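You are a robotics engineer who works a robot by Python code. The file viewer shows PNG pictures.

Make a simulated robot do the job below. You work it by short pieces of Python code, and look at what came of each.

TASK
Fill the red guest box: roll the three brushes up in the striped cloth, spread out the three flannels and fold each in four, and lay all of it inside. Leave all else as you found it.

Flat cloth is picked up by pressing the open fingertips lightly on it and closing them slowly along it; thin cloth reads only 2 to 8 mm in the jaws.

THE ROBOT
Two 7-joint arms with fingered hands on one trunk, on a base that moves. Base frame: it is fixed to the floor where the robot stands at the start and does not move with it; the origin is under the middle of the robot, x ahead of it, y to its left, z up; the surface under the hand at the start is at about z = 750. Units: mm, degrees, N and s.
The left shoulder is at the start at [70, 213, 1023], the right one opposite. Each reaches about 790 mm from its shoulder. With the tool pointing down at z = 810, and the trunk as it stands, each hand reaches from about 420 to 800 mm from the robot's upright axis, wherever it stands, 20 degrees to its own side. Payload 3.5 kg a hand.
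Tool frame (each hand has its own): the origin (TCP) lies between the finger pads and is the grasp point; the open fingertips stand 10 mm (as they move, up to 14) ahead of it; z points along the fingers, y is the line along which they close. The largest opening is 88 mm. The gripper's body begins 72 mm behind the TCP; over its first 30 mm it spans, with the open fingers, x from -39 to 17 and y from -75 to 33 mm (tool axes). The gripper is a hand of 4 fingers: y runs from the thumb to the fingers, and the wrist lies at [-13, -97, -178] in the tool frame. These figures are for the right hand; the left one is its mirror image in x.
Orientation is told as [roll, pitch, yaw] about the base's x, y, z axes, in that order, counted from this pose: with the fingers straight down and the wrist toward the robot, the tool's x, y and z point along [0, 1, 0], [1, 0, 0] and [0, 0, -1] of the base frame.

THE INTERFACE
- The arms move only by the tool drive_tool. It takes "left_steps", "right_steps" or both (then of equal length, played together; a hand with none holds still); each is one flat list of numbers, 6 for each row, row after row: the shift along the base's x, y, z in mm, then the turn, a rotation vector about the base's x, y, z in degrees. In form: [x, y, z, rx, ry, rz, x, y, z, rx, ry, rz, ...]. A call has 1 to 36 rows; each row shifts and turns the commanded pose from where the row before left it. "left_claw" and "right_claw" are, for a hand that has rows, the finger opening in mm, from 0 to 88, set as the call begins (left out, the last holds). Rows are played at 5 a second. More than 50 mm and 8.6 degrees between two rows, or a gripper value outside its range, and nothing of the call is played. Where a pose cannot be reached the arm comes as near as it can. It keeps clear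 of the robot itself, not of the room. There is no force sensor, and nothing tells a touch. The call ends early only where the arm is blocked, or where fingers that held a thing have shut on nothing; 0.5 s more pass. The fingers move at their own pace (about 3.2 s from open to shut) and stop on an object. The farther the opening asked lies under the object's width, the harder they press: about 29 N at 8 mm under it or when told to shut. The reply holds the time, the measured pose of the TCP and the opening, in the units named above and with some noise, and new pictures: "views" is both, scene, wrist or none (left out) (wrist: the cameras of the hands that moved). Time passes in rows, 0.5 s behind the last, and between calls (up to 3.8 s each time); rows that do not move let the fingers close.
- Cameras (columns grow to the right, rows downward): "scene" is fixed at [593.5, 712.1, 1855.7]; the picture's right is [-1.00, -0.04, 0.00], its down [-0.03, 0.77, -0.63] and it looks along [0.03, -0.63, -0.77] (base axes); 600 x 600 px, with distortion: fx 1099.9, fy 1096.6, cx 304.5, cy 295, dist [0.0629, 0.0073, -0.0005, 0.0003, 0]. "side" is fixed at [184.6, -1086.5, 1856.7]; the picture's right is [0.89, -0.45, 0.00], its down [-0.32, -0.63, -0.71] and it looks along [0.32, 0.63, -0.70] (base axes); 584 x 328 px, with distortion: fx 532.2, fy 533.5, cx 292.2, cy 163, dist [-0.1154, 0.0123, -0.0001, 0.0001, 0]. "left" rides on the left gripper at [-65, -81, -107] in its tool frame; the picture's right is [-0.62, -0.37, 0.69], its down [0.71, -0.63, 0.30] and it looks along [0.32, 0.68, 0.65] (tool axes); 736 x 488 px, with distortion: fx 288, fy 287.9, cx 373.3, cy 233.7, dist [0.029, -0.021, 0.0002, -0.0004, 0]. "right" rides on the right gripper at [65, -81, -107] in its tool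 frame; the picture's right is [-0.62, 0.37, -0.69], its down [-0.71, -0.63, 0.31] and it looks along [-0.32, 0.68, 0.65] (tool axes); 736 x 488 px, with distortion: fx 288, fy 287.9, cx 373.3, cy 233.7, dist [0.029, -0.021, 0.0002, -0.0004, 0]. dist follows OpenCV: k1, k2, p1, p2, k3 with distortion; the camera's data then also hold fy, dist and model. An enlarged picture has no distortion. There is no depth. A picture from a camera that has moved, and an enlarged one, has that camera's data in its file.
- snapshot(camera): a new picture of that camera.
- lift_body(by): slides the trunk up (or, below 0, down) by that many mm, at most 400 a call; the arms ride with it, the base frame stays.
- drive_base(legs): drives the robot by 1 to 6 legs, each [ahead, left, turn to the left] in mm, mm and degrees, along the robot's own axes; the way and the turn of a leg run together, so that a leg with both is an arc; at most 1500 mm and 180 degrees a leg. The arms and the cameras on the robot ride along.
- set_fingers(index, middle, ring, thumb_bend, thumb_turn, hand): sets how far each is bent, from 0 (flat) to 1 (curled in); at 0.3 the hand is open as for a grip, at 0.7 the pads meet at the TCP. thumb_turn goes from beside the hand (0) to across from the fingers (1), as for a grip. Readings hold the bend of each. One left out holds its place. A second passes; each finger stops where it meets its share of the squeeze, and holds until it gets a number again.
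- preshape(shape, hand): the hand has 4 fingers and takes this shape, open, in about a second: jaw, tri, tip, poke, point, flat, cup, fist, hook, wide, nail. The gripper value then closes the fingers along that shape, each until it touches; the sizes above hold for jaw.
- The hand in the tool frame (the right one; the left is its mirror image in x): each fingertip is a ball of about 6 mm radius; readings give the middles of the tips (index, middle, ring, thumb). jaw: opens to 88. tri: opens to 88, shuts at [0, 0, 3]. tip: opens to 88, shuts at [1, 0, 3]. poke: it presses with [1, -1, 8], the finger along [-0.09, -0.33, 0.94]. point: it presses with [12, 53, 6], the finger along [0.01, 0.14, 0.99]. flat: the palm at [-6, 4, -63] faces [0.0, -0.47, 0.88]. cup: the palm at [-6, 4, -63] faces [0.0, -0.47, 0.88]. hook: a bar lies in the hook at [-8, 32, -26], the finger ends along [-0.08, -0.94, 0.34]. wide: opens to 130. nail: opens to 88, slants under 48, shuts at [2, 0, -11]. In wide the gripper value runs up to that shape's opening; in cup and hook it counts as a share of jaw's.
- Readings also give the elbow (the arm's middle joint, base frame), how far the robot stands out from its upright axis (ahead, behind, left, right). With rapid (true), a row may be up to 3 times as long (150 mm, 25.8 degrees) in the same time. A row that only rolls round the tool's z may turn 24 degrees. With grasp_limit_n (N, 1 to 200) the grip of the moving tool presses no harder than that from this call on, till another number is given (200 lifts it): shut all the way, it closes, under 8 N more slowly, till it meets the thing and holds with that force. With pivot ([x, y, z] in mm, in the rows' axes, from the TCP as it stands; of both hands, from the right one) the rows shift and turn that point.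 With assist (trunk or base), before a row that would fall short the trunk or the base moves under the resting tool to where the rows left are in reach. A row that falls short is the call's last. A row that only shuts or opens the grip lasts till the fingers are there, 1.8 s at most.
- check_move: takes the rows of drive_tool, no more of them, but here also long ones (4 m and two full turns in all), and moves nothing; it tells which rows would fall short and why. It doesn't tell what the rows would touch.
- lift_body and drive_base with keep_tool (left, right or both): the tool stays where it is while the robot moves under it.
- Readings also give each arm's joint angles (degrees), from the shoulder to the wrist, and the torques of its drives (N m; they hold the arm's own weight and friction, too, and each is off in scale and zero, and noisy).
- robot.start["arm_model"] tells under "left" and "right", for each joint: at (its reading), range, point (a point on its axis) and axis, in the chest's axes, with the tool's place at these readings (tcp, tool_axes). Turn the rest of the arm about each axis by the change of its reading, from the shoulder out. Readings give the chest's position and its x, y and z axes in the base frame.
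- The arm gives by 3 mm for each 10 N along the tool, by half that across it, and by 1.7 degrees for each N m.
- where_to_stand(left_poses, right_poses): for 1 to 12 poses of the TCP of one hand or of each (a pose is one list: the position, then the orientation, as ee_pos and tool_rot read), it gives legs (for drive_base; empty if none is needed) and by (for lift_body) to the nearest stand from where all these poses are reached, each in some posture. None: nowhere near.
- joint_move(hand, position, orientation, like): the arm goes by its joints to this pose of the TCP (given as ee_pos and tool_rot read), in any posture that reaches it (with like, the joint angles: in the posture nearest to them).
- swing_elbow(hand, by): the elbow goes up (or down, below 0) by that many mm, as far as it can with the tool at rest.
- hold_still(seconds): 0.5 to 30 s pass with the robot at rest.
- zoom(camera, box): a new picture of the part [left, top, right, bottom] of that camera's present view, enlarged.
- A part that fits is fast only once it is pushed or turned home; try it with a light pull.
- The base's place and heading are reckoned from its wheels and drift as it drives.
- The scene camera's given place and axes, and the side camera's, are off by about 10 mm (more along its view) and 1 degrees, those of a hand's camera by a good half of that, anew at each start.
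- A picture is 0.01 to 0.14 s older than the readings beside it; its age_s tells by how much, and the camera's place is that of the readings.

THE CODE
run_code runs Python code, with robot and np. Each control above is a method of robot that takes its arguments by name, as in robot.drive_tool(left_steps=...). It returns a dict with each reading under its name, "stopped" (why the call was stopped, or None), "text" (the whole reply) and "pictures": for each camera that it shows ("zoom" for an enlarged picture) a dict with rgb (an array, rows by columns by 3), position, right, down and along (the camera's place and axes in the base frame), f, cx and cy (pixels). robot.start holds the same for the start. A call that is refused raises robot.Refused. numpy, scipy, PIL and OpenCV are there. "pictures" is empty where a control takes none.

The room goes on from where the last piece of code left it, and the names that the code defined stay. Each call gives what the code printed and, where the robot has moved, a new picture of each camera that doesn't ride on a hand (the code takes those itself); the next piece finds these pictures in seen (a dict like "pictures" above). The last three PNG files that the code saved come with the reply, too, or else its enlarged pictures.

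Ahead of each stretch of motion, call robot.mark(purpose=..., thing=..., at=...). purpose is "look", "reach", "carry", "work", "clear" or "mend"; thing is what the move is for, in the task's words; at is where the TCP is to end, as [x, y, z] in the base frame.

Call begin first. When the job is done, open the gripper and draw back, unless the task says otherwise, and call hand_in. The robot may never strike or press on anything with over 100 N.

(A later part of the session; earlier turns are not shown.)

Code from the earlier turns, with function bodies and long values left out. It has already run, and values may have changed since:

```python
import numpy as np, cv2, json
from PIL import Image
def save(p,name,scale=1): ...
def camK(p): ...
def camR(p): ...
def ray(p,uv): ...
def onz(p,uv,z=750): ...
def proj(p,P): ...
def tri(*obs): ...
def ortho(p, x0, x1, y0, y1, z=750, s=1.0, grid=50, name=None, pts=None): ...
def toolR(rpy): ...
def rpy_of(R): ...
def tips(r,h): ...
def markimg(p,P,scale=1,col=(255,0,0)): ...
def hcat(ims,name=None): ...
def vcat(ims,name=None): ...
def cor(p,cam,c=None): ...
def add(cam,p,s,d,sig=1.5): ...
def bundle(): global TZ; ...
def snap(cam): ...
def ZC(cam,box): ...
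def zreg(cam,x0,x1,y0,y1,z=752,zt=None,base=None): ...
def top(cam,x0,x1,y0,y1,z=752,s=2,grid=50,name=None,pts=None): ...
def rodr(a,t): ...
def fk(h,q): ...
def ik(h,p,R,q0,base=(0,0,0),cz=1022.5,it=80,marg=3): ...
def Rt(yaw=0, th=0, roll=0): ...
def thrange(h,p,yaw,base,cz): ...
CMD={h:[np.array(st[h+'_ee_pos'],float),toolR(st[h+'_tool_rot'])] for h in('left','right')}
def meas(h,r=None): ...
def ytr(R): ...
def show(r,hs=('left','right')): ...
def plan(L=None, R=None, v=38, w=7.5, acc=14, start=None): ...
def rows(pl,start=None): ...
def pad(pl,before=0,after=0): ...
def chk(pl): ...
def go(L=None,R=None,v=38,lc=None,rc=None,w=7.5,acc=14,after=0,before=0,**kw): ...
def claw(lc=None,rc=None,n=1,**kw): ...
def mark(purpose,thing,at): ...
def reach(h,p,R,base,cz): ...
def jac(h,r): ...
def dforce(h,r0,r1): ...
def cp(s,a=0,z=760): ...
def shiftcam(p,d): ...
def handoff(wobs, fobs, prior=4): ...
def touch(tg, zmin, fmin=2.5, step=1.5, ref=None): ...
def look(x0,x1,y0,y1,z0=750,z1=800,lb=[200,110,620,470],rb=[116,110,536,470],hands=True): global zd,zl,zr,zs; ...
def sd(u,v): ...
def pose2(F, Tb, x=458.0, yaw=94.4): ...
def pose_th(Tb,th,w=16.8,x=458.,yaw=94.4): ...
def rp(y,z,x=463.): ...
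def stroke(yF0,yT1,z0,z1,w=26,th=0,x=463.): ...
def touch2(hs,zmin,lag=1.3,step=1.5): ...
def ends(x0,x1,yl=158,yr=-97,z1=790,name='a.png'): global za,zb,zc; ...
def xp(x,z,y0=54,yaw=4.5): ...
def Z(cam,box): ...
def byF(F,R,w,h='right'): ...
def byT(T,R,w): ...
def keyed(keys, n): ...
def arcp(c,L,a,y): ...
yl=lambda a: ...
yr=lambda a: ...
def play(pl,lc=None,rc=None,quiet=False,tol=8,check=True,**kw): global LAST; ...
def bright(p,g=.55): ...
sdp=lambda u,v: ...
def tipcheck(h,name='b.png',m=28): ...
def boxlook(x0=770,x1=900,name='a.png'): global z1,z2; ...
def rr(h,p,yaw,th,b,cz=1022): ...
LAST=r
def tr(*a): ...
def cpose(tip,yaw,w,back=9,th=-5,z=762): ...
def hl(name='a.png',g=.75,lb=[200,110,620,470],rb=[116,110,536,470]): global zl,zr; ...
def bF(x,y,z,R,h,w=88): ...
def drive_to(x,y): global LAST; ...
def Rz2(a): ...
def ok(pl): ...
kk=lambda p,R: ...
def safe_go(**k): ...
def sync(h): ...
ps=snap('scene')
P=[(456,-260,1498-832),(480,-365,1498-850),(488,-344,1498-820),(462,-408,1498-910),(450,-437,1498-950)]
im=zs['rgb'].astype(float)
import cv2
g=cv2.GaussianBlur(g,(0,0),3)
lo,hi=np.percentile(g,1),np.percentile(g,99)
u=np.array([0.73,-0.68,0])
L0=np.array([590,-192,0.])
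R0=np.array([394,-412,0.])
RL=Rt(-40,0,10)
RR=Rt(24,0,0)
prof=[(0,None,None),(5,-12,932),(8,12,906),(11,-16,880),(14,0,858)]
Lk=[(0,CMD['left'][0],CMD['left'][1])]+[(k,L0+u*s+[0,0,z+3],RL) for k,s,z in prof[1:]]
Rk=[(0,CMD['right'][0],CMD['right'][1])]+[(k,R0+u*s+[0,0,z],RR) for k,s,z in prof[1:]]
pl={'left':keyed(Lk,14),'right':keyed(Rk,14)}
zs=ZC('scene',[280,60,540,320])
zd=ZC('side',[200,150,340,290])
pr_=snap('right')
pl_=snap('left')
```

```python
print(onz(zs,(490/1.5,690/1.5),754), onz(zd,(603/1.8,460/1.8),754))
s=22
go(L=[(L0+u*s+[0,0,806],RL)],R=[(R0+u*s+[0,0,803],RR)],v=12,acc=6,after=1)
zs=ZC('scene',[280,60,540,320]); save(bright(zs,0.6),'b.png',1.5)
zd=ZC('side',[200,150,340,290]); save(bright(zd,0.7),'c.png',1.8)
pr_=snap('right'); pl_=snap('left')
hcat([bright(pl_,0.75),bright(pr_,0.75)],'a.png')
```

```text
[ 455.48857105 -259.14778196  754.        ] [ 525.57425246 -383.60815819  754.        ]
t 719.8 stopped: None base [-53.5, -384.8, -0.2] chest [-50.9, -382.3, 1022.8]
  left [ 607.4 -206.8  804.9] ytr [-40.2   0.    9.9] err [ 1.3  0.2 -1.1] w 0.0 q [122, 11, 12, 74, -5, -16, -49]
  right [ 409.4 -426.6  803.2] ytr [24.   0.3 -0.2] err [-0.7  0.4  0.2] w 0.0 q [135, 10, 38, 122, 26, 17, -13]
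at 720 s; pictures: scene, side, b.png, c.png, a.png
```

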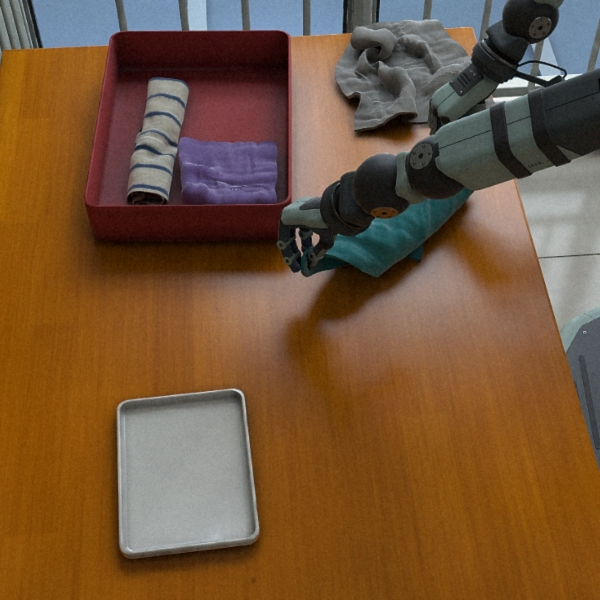

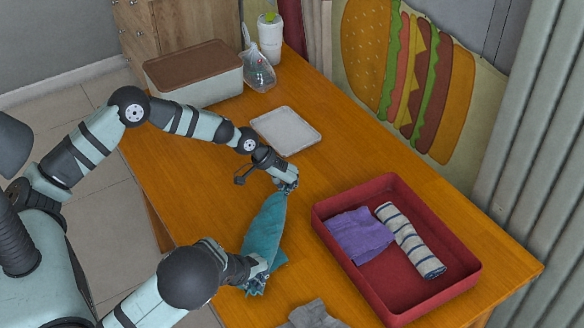

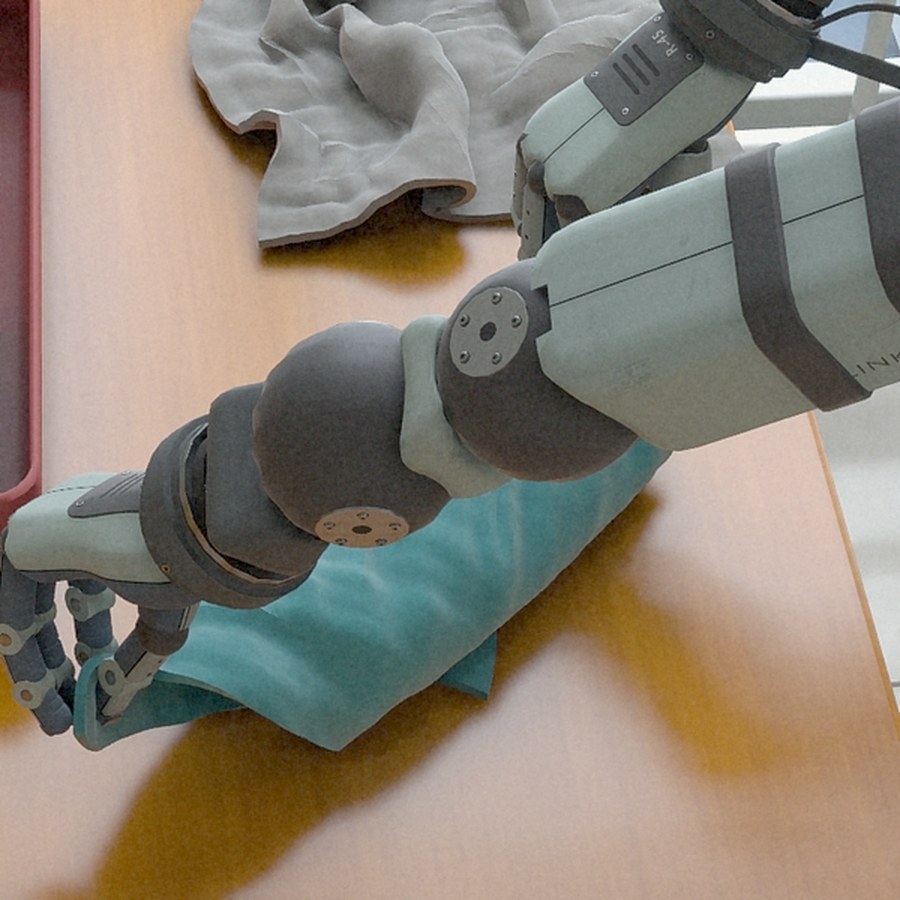

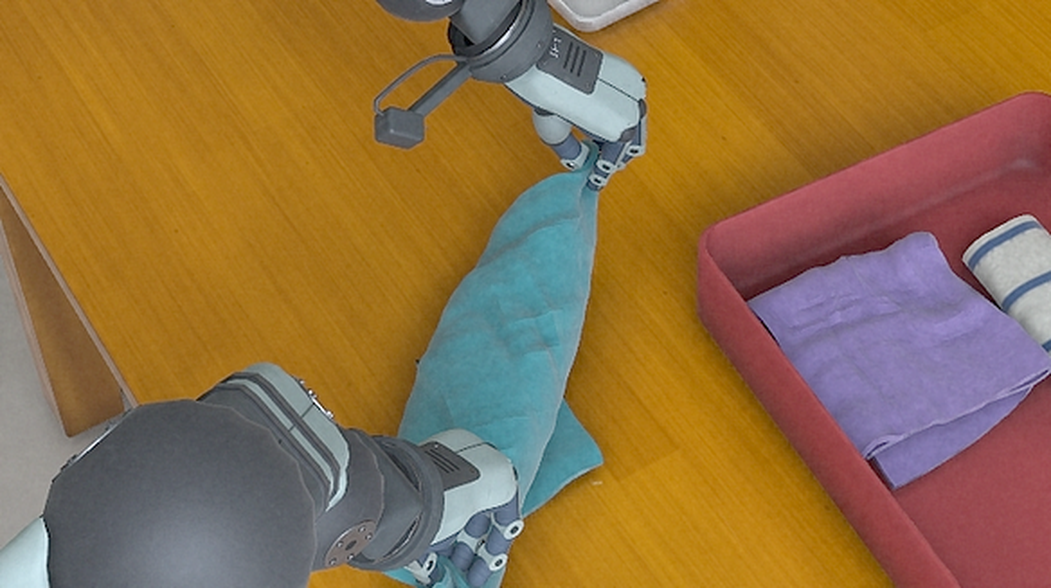

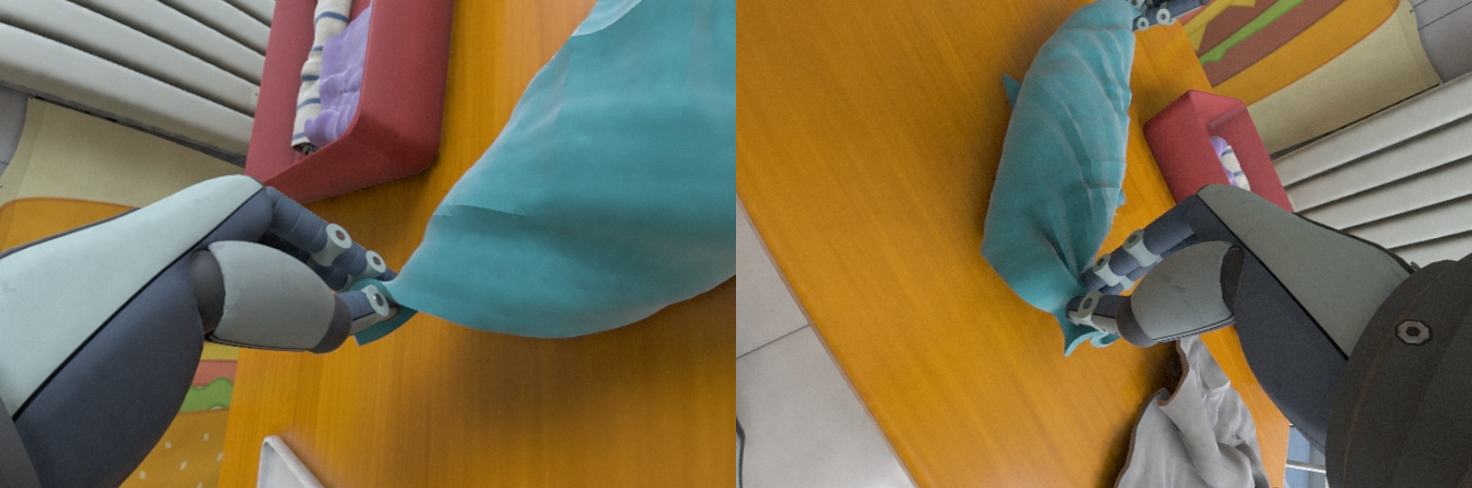

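```python
s=18
Lp=L0+u*s+[0,0,772]; Rp=R0+u*s+[0,0,765]
RR=Rt(20,-1.2,0)
go(L=[(Lp,Rt(-40,0,4))],R=[(Rp,RR)],v=10,acc=5,after=1)
F=tips(LAST,'right'); print(F)
# open: right fingers stay put, thumb drags the tip out ; left opens and rises
yd=RR[:,1]; n=9
Rk=[(0,Rp,RR),(1,Rp+[0,0,-1.5],RR),(n,Rp-yd*27+[0,0,-1.0],RR)]
Lk=[(0,Lp,Rt(-40,0,4)),(3,Lp+[0,0,0],Rt(-40,0,4)),(n,Lp+[14,14,22],Rt(-40,0,0))]
pl={'left':keyed(Lk,n),'right':keyed(Rk,n)}
play(pl,lc=50,rc=54,grasp_limit_n=200)
zd=ZC('side',[200,160,340,310]); save(bright(zd,0.7),'c.png',1.8)
pr_=snap('right'); pl_=snap('left')
hcat([bright(pl_,0.75),bright(pr_,0.75)],'a.png')
```

```text
t 721.8 stopped: None base [-53.5, -384.8, -0.2] chest [-51.1, -382.3, 1023.4]
  left [ 604.8 -203.7  770.7] ytr [-39.9  -0.2   3.8] err [ 1.7  0.5 -1.3] w 0.0 q [115, 14, 13, 69, -8, -19, -48]
  right [ 406.8 -423.4  766.3] ytr [20.1 -0.9 -0.2] err [-0.3  0.8  1.3] w 0.0 q [128, 6, 38, 122, 28, 25, -8]
[[ 406.31091761 -419.01164934  763.20110069]
 [ 411.28444265 -429.65368041  762.3577601 ]
 [ 412.83895281 -446.00216216  766.04837562]
 [ 391.51852673 -427.72853062  762.24655733]]
t 724.0 stopped: None base [-53.5, -384.8, -0.2] chest [-51.0, -382.2, 1023.4]
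  left [ 618.3 -189.5  793.1] ytr [-40.    0.1   0.1] err [ 1.2  0.7 -0.9] w 49.6 q [113, 16, 15, 60, -10, -30, -46]
  right [ 381.9 -432.9  764.2] ytr [20.1 -0.9 -0.1] err [0.1 0.6 0.8] w 35.1 q [130, 7, 37, 128, 29, 29, -5]
at 724 s; pictures: scene, side, c.png, a.png
```

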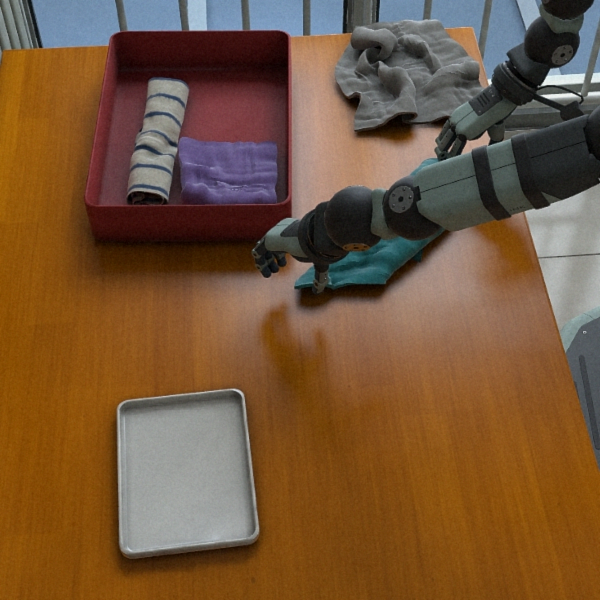

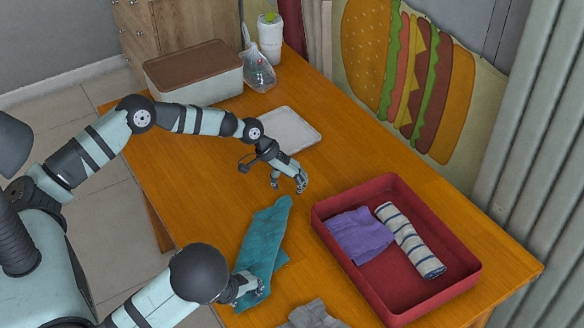

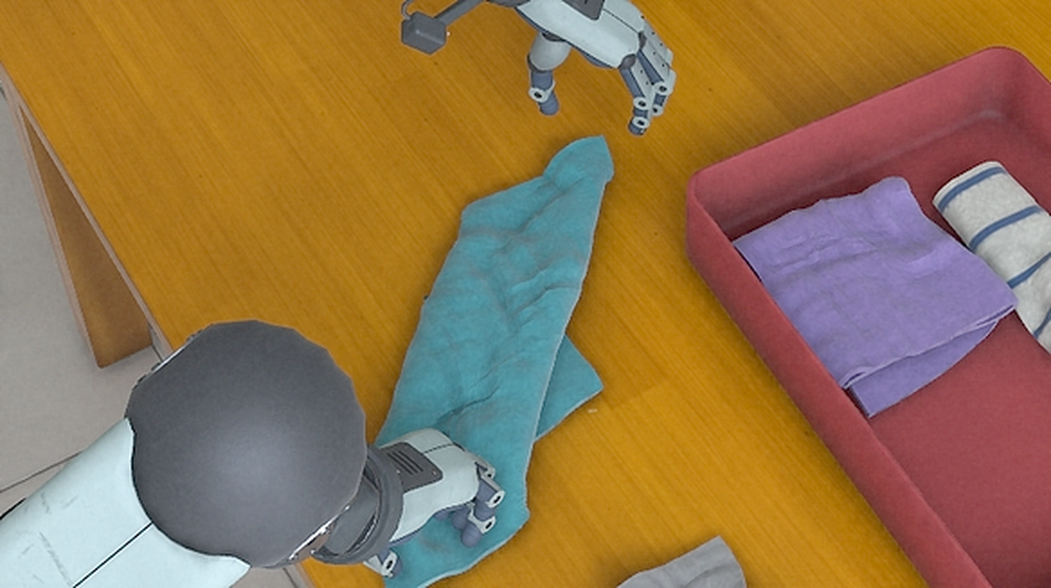

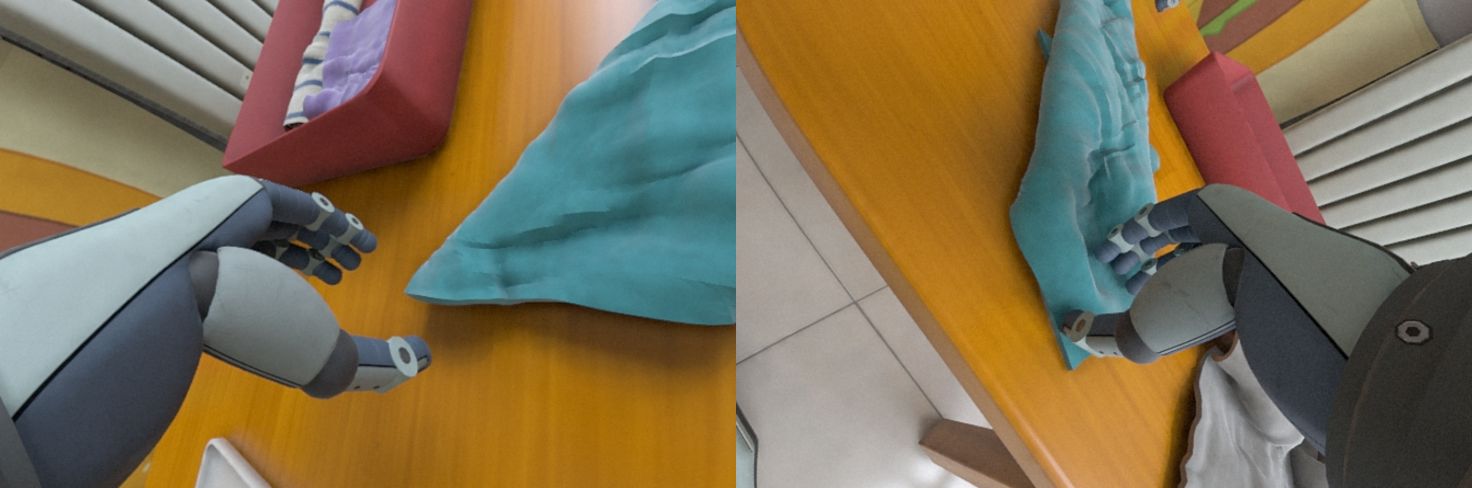

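```python
mark('reach','teal flannel, side corners',[555,-412,815])
n=11
Rk=[(0,CMD['right'][0],CMD['right'][1]),(2,CMD['right'][0]+[0,0,22],Rt(20,-1,0)),(6,np.array([465,-428,830.]),Rt(32,0,0)),(n,np.array([553,-412,815.]),Rt(45,0,0))]
Lk=[(0,CMD['left'][0],CMD['left'][1]),(5,np.array([530,-195,835.]),Rt(-42,0,0)),(n,np.array([412,-216,815.]),Rt(-45,0,0))]
pl={'left':keyed(Lk,n),'right':keyed(Rk,n)}
print(ok(pl))
p1={h:pl[h][:3] for h in pl}; p2={h:pl[h][3:] for h in pl}
play(pl,lc=44,grasp_limit_n=200)
a=top('scene',320,660,-500,-150,z=756,s=2,grid=20)
b=top('side',320,660,-500,-150,z=756,s=2,grid=20)
hcat([a,b],'b.png')
pr_=snap('right'); pl_=snap('left')
hcat([bright(pl_,0.75),bright(pr_,0.75)],'a.png')
```

```text
(True, 'every row is in reach')
t 727.2 stopped: None base [-53.5, -384.8, -0.2] chest [-51.1, -382.1, 1022.7]
  left [ 414.6 -215.7  813.8] ytr [-45.   -0.2  -0.2] err [ 2.6  0.3 -1.2] w 44.1 q [145, 25, 6, 121, -8, -2, -57]
  right [ 552.8 -411.   815.8] ytr [44.9  0.  -0.1] err [-0.2  1.   0.8] w 53.1 q [121, 8, 34, 80, 9, -16, -47]
at 727 s; pictures: scene, side, b.png, a.png
```

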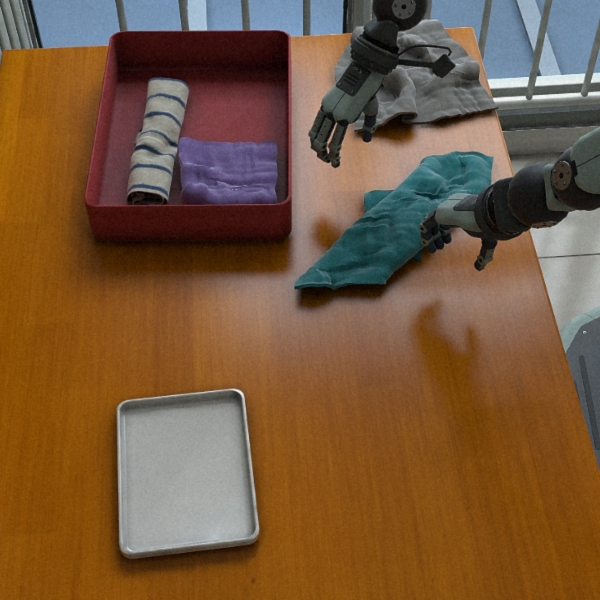

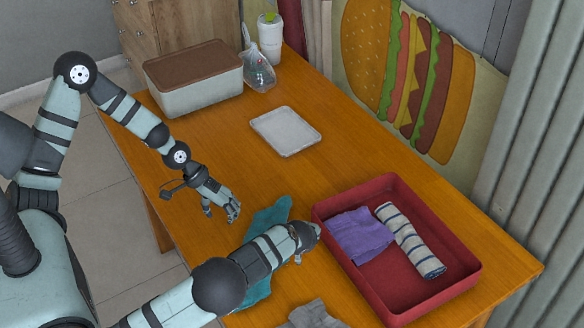

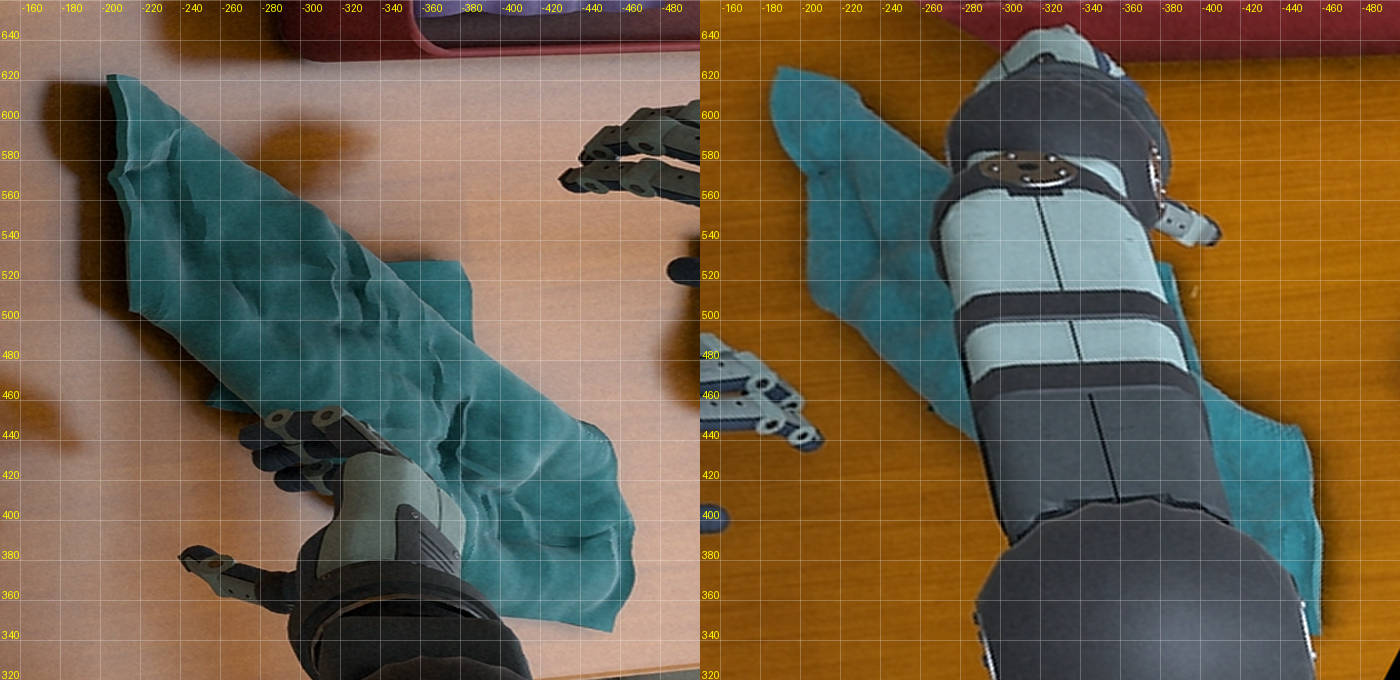

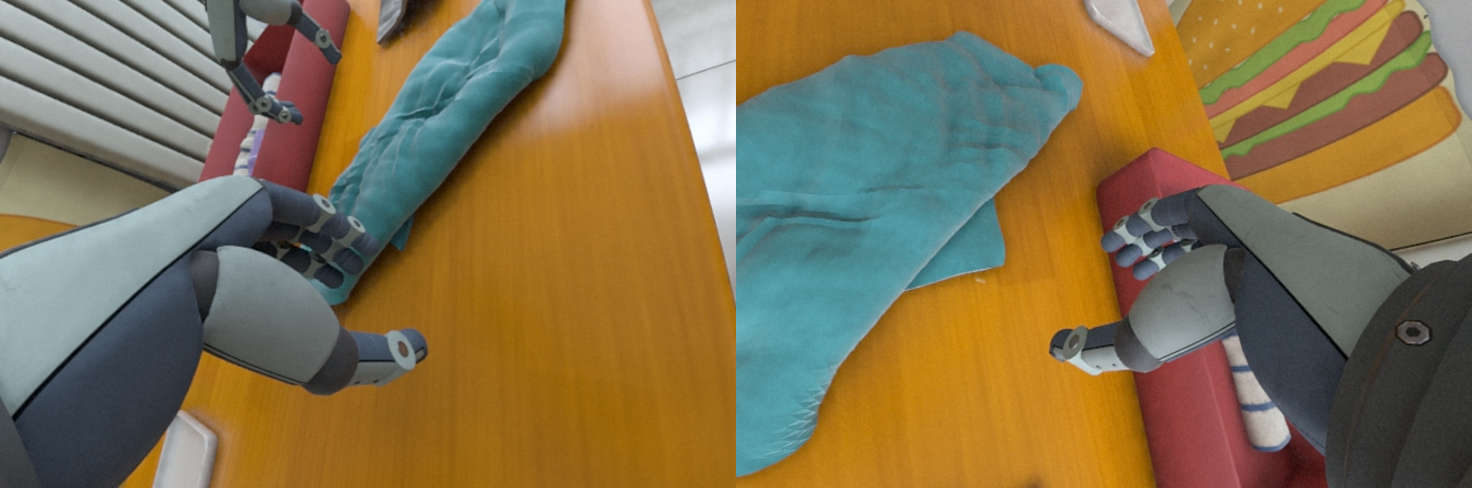

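```python
a=top('left',400,520,-320,-200,z=755,s=5,grid=20)
b=top('right',460,580,-430,-310,z=755,s=5,grid=20)
hcat([a,b],'b.png')
z1=ZC('left',[350,190,470,290]); save(bright(z1,0.7),'a.png',1.3)
ps=snap('scene')
print(onz(pl_,(403,250),755), onz(pr_,(1003-736,264),755))
```

```text
[ 453.00956702 -251.51776762  755.        ] [ 531.87439233 -381.74450914  755.        ]
at 727 s; pictures: b.png, a.png
```

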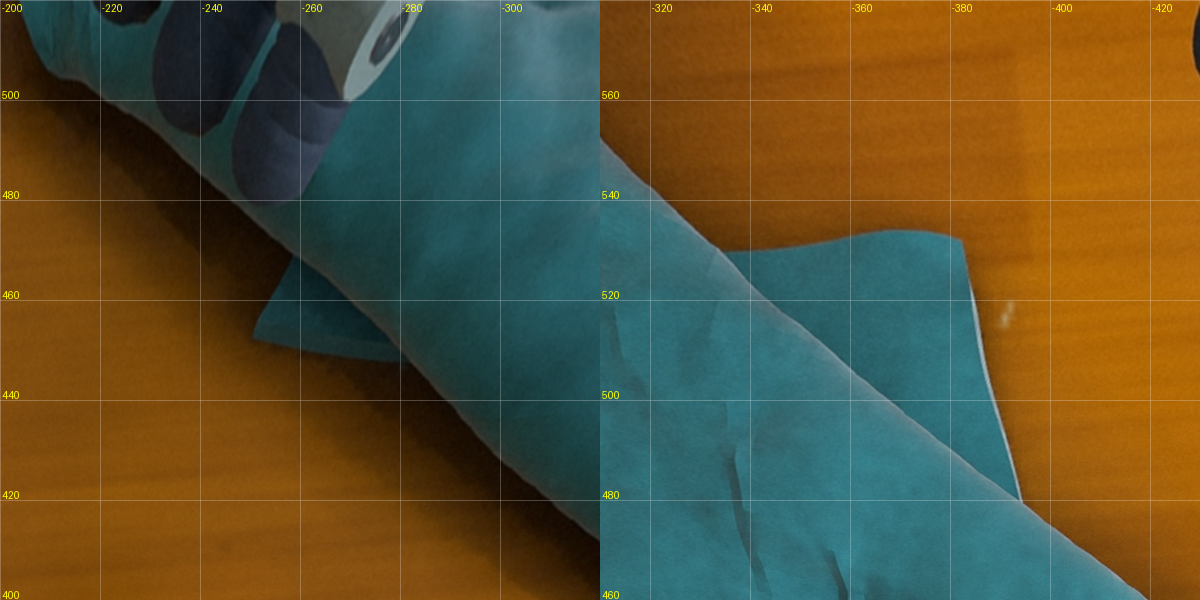

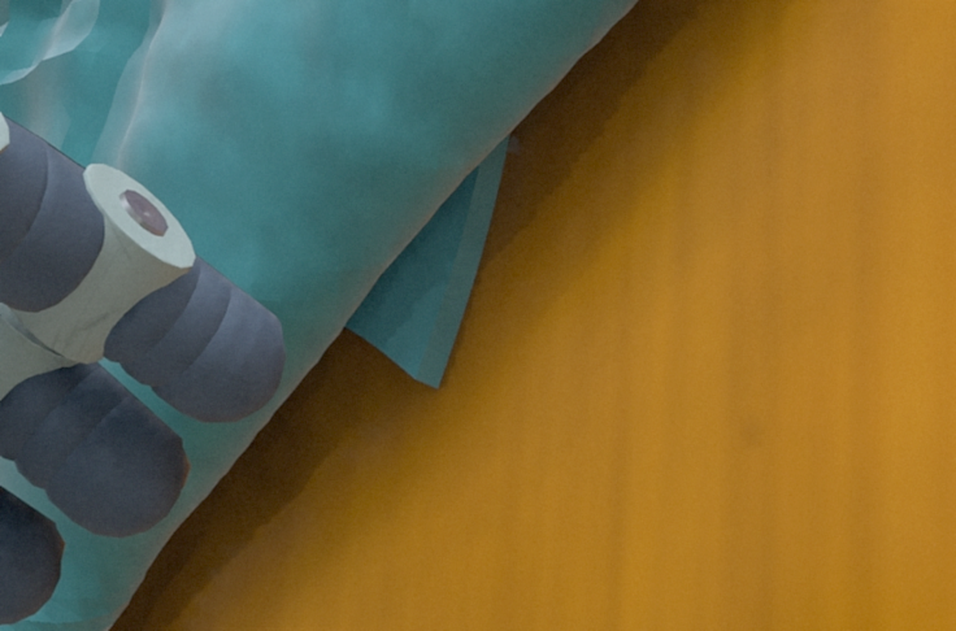

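```python
RL=Rt(-52,-27,0); RR=Rt(30,0,0)
def thumbTCP(T,R,w): return np.array(T,float)-R@np.array([0,-(w/2+6),3.2])
print(thumbTCP((463,-270,760),RL,70), byT(np.array((463,-270,760.)),RL,70))
mark('reach','teal flannel, side corners',[515,-371,762])
n=11
Lk=[(0,CMD['left'][0],CMD['left'][1]),(6,thumbTCP((438,-236,775),RL,70),RL),(8,thumbTCP((450,-252,766),RL,70),RL),(n,thumbTCP((463,-270,764),RL,70),RL)]
Rk=[(0,CMD['right'][0],CMD['right'][1]),(7,np.array([527,-383,790.]),RR),(n,np.array([516,-372,768.]),RR)]
pl={'left':keyed(Lk,n),'right':keyed(Rk,n)}
print(ok(pl))
play(pl,lc=70,rc=0,grasp_limit_n=12)
print(tips(LAST,'left')); print(tips(LAST,'right'))
z1=ZC('left',[330,260,500,420]); z2=ZC('right',[250,200,450,400])
hcat([bright(z1,0.7),bright(z2,0.7)],'a.png')
zs=ZC('scene',[330,150,490,300]); save(bright(zs,0.6),'b.png',1.5)
```

```text
[ 484.59647976 -297.64223356  781.46483137] (array([ 485.14817332, -298.3483691 ,  781.2480208 ]), array([[ 0.78801075,  0.54855839,  0.27950446],
       [ 0.61566148, -0.70212272, -0.3577494 ],
       [ 0.        ,  0.4539905 , -0.89100652]]))
(True, 'every row is in reach')
t 729.9 stopped: None base [-53.5, -384.8, -0.2] chest [-50.9, -381.9, 1022.5]
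  left [ 486.9 -297.5  784.1] ytr [-52.2 -26.9  -0.1] err [ 2.3  0.1 -1.4] w 69.6 q [118, 31, 18, 106, -32, 7, -76]
  right [ 515.3 -371.2  768.1] ytr [29.9  0.1 -0. ] err [-0.7  0.8  0.1] w 0.0 q [118, 2, 38, 89, 21, 3, -28]
[[ 506.70102214 -330.87051729  799.04617335]
 [ 518.29531577 -321.99293632  800.63391116]
 [ 528.17827463 -311.7203428   802.92540554]
 [ 464.47174969 -268.75566485  762.91234357]]
[[ 515.86196184 -365.57057401  764.2942462 ]
 [ 520.90866335 -378.35673474  764.99773579]
 [ 529.32688028 -388.97348014  768.09424042]
 [ 512.10246888 -373.26936993  766.10663529]]
at 730 s; pictures: scene, side, a.png, b.png
```

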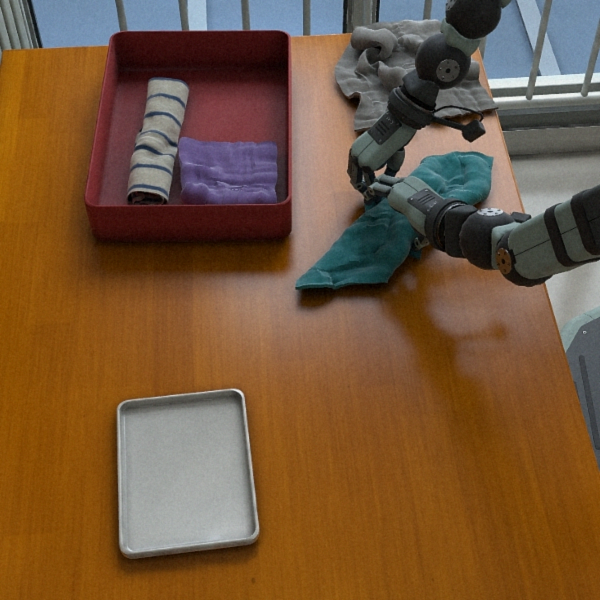

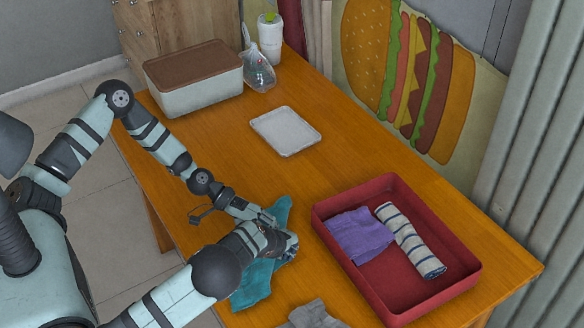

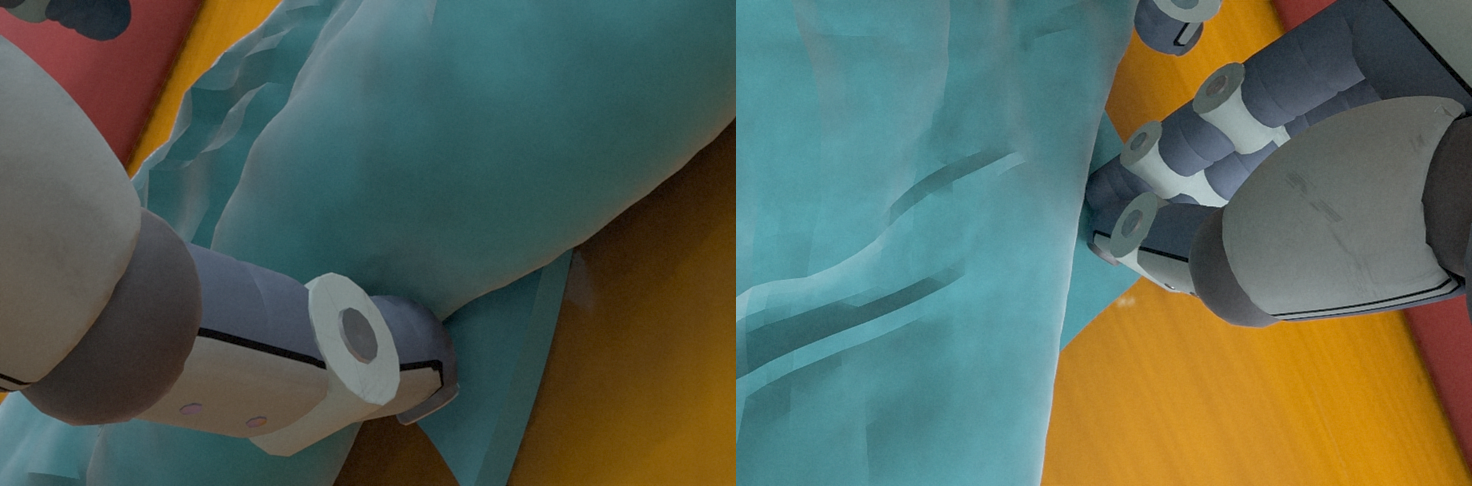

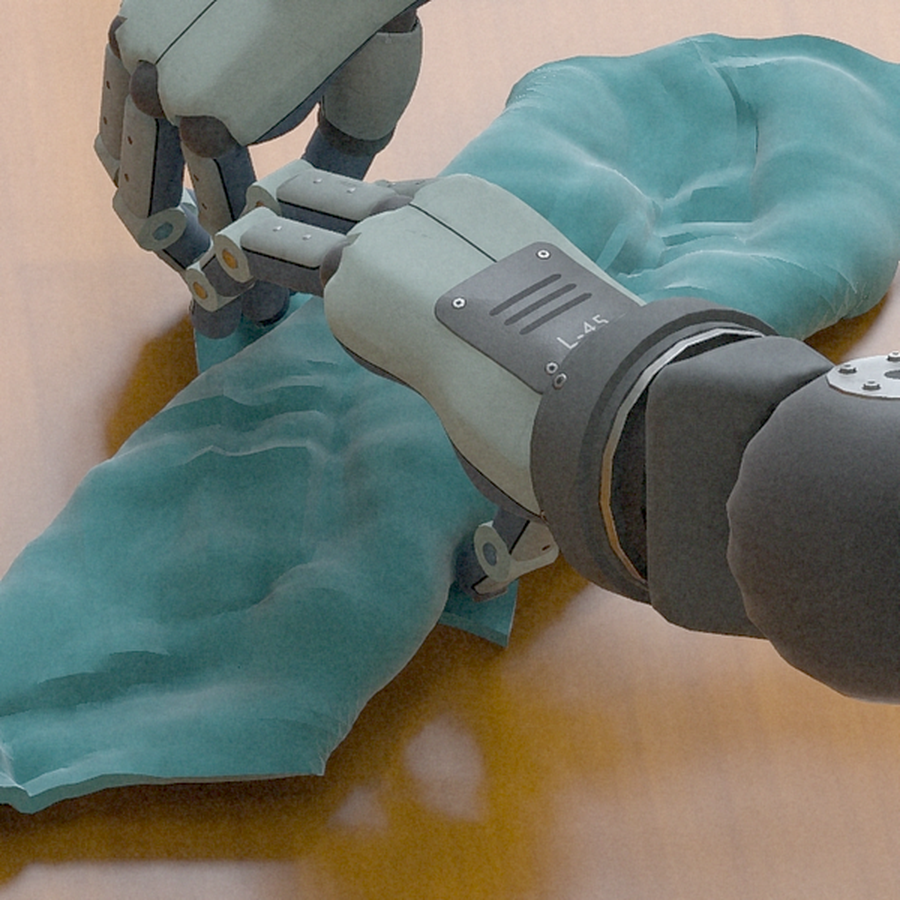

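```python
mark('work','teal flannel, spread it out',[578,-432,762])
go(L=[(thumbTCP((463,-270,758.8),RL,70),RL)],R=[(np.array([516,-372,762.3]),RR)],v=3,acc=3,after=1)
print(tips(LAST,'left')[3], tips(LAST,'right')[0], LAST['left_fingertips'][3])
n=14
pl={'left':[],'right':[]}
for k in range(1,n+1):
    t=k/n; t=t*t*(3-2*t)*0.6+0.4*t
    R1=Rt(-52+16*t,-27+9*t,0); R2=Rt(30-16*t,0,0)
    pl['left'].append((thumbTCP(np.array([463,-270,758.8])*(1-t)+np.array([346,-181,758.3])*t,R1,70),R1))
    pl['right'].append((np.array([516,-372,762.3])*(1-t)+np.array([577,-433,762.3])*t,R2))
print(ok(pl))
play(pl)
print(tips(LAST,'left')[3], tips(LAST,'right')[0])
a=top('scene',300,660,-500,-130,z=756,s=2,grid=20); a.save('a.png')
pr_=snap('right'); pl_=snap('left')
hcat([bright(pl_,0.75),bright(pr_,0.75)],'b.png')
```

```text
t 731.8 stopped: None base [-53.5, -384.8, -0.2] chest [-51.2, -381.9, 1022.5]
  left [ 486.8 -297.2  779.5] ytr [-52.2 -26.9  -0.1] err [ 2.2  0.4 -0.8] w 70.2 q [117, 31, 18, 106, -32, 7, -76]
  right [ 515.9 -371.8  762.6] ytr [29.9  0.1 -0. ] err [-0.1  0.2  0.3] w 0.0 q [118, 2, 38, 89, 20, 4, -29]
[ 464.37174969 -268.45566485  758.31234357] [ 515.93763584 -368.66380067  760.29721098] [-0.1, -42.1, 2.4]
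(True, 'every row is in reach')
t 735.1 stopped: None base [-53.5, -384.9, -0.2] chest [-51.9, -381.6, 1023.0]
  left [ 378.5 -203.   773.2] ytr [-35.9 -17.9  -0.2] err [ 1.8  0.3 -0.8] w 70.2 q [135, 46, -1, 135, -26, 23, -84]
  right [ 577.3 -432.6  763.1] ytr [14.   0.2 -0.1] err [0.3 0.4 0.8] w 0.0 q [114, 3, 35, 77, 26, 0, -22]
[ 346.58190321 -180.02894302  757.9768059 ] [ 577.36545163 -429.60048226  759.99216967]
at 735 s; pictures: scene, side, a.png, b.png
```

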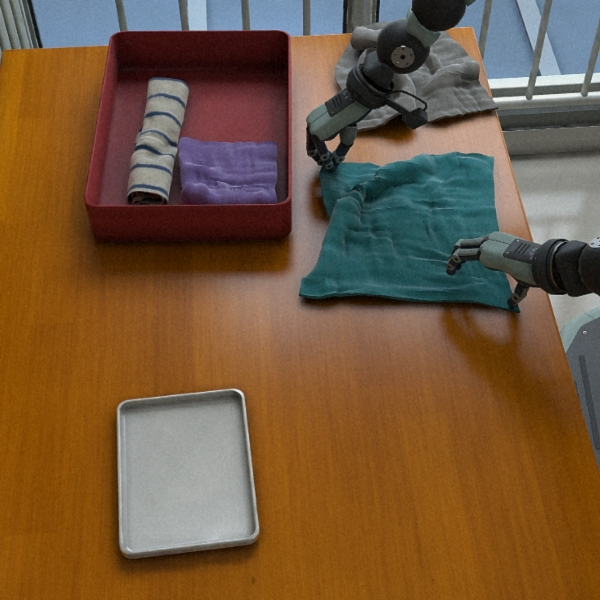

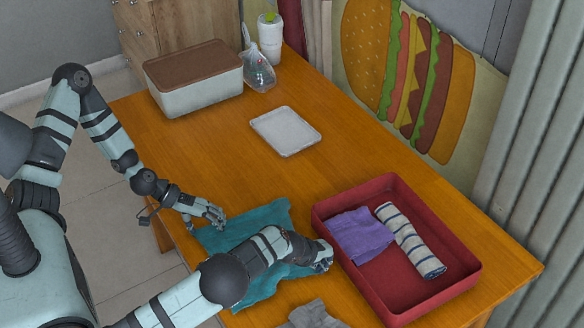

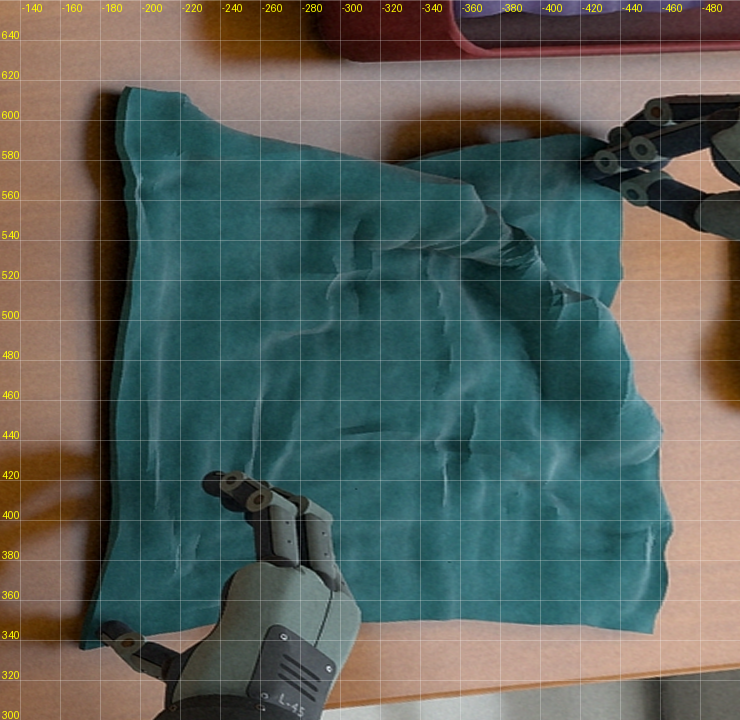

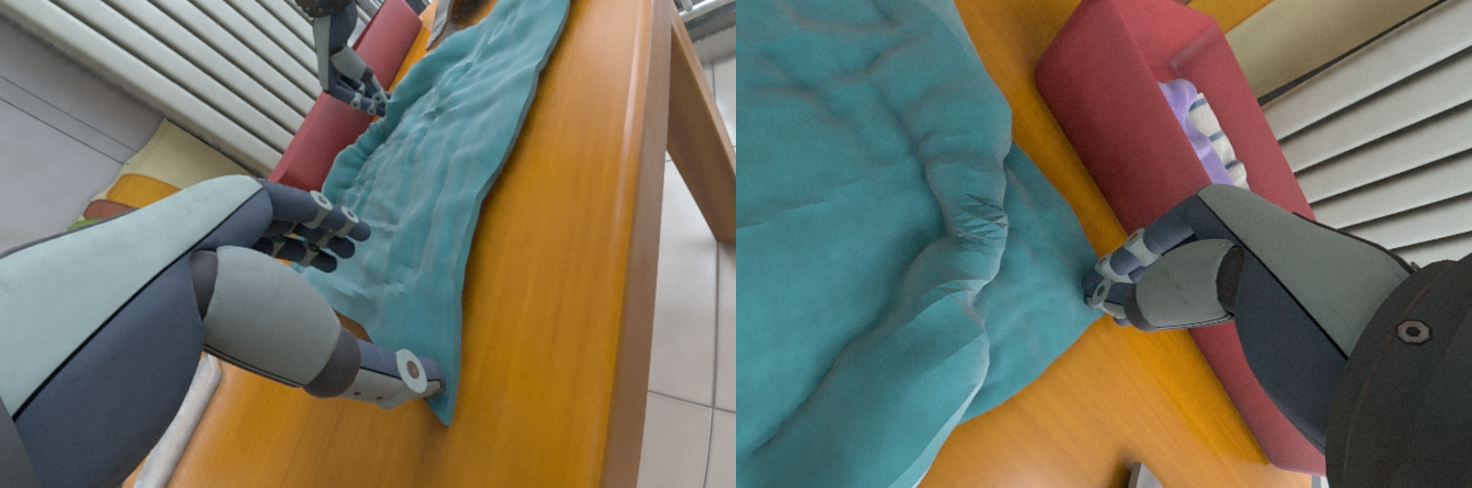

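```python
mark('work','teal flannel, spread it out',[602,-460,764])
go(R=[(np.array([586,-446,763.4]),Rt(12,-11,0)),(np.array([602,-460,764.4]),Rt(10,-20,0))],v=8,acc=4,w=4,after=1)
print(tips(LAST,'right'))
a=top('scene',300,660,-500,-130,z=756,s=2,grid=20); a.save('a.png')
pr_=snap('right'); pl_=snap('left')
hcat([bright(pl_,0.75),bright(pr_,0.75)],'b.png')
```

```text
t 737.1 stopped: None base [-53.5, -384.8, -0.2] chest [-51.7, -381.9, 1022.9]
  right [ 602.  -460.2  764.8] ytr [ 10.  -19.9  -0.1] err [ 0.  -0.2  0.4] w 0.0 q [113, 9, 31, 88, 16, 29, -22]
[[ 603.27900417 -457.03523835  762.15265566]
 [ 605.48114845 -470.35447038  762.55092535]
 [ 605.32206782 -482.56265906  764.72689006]
 [ 600.63794467 -463.28778792  761.46677768]]
at 739 s; pictures: scene, side, a.png, b.png
```

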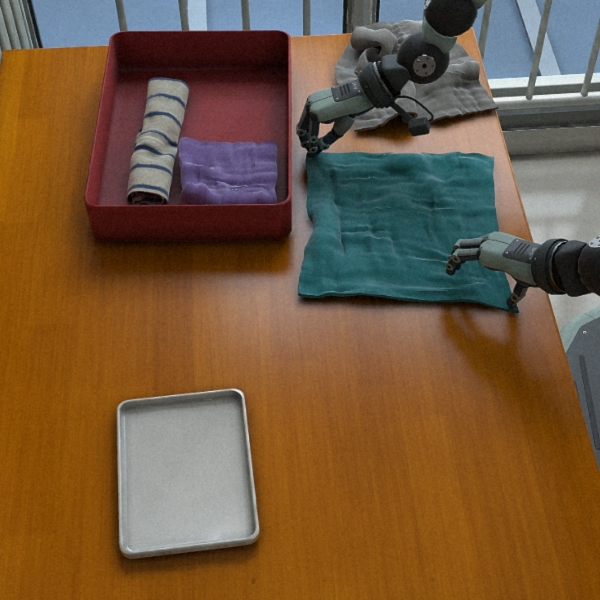

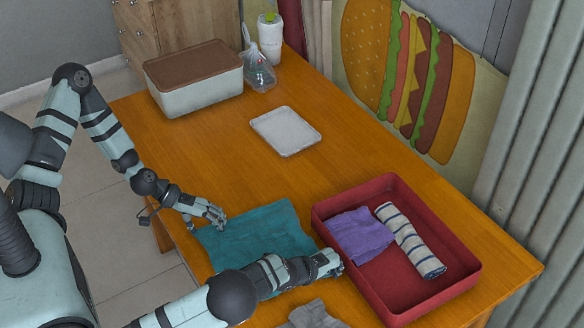

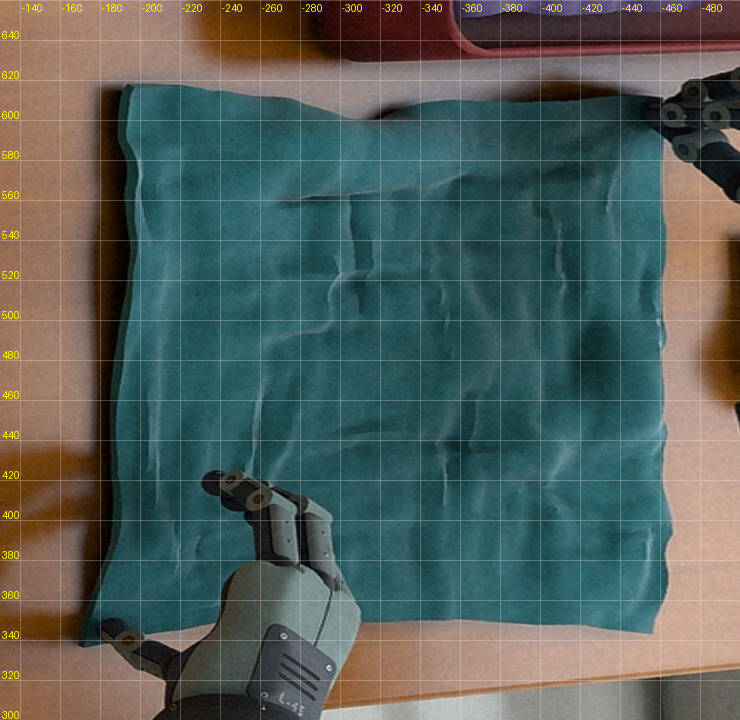

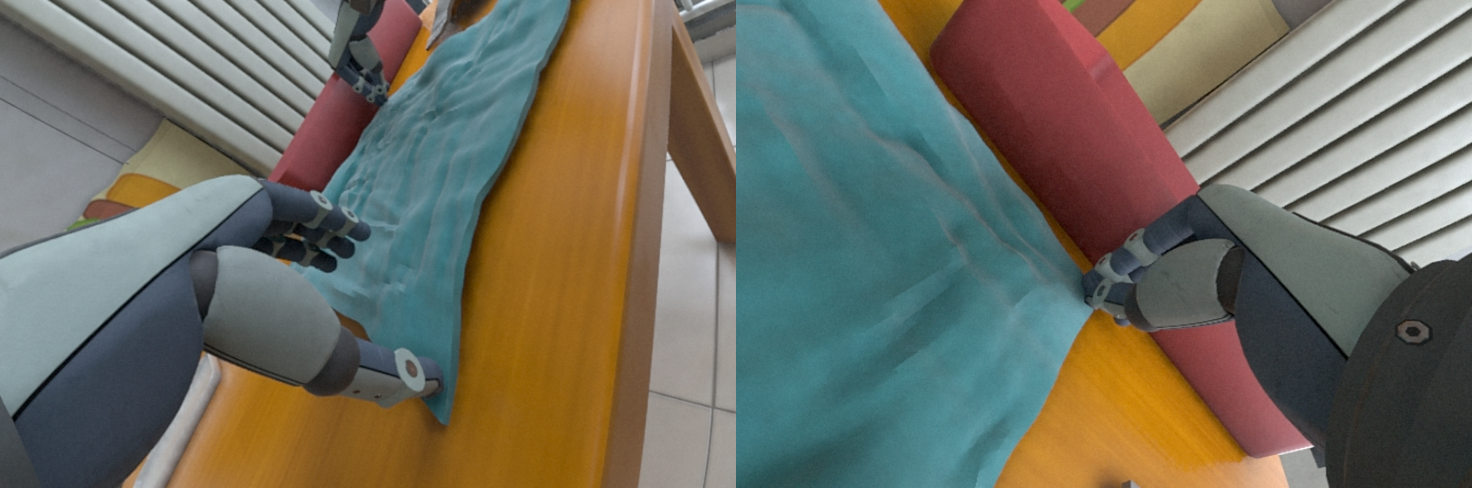

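```python
mark('reach','teal flannel, middle of the side edges',[480,-442,800])
R0_=Rt(0,-1.2,0); n=10
Lk=[(0,CMD['left'][0],CMD['left'][1]),(2,CMD['left'][0]+[3,0,20],Rt(-33,-16,0)),(6,np.array([440,-206,815.]),Rt(-12,-6,0)),(n,np.array([480,-209,800.]),R0_)]
Rk=[(0,CMD['right'][0],CMD['right'][1]),(2,CMD['right'][0]+[-10,1,18],Rt(9,-18,0)),(6,np.array([525,-448,815.]),Rt(4,-8,0)),(n,np.array([480,-442,800.]),R0_)]
pl={'left':keyed(Lk,n),'right':keyed(Rk,n)}
print(ok(pl))
# the right must not open while beside the box or touching the cloth
play({h:pl[h][:3] for h in pl},quiet=True) if False else None
play(pl,rc=56,grasp_limit_n=200)
claw(lc=56,n=2)
a=top('left',320,660,-330,-150,z=755,s=2.5,grid=20); b=top('right',320,660,-500,-320,z=755,s=2.5,grid=20)
hcat([a,b],'a.png')
top('scene',320,660,-500,-150,z=756,s=2.5,grid=20).save('b.png')
```

```text
(True, 'every row is in reach')
t 742.7 stopped: None base [-53.5, -384.8, -0.2] chest [-51.2, -382.4, 1023.4]
  left [ 482.1 -208.2  799.5] ytr [-0.3 -1.3 -0.1] err [ 2.1  0.8 -0.5] w 70.8 q [138, 8, 14, 114, 15, 14, -2]
  right [ 479.9 -442.3  800.2] ytr [-0.1 -1.2  0.1] err [-0.1 -0.3  0.2] w 56.3 q [126, 7, 44, 106, 45, 14, 5]
t 744.1 stopped: None base [-53.5, -384.8, -0.2] chest [-51.2, -382.4, 1023.4]
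  left [ 482.1 -208.2  799.5] ytr [-0.3 -1.3 -0.1] err [ 2.1  0.8 -0.5] w 57.4 q [138, 8, 14, 114, 15, 14, -2]
at 744 s; pictures: scene, side, a.png, b.png
```

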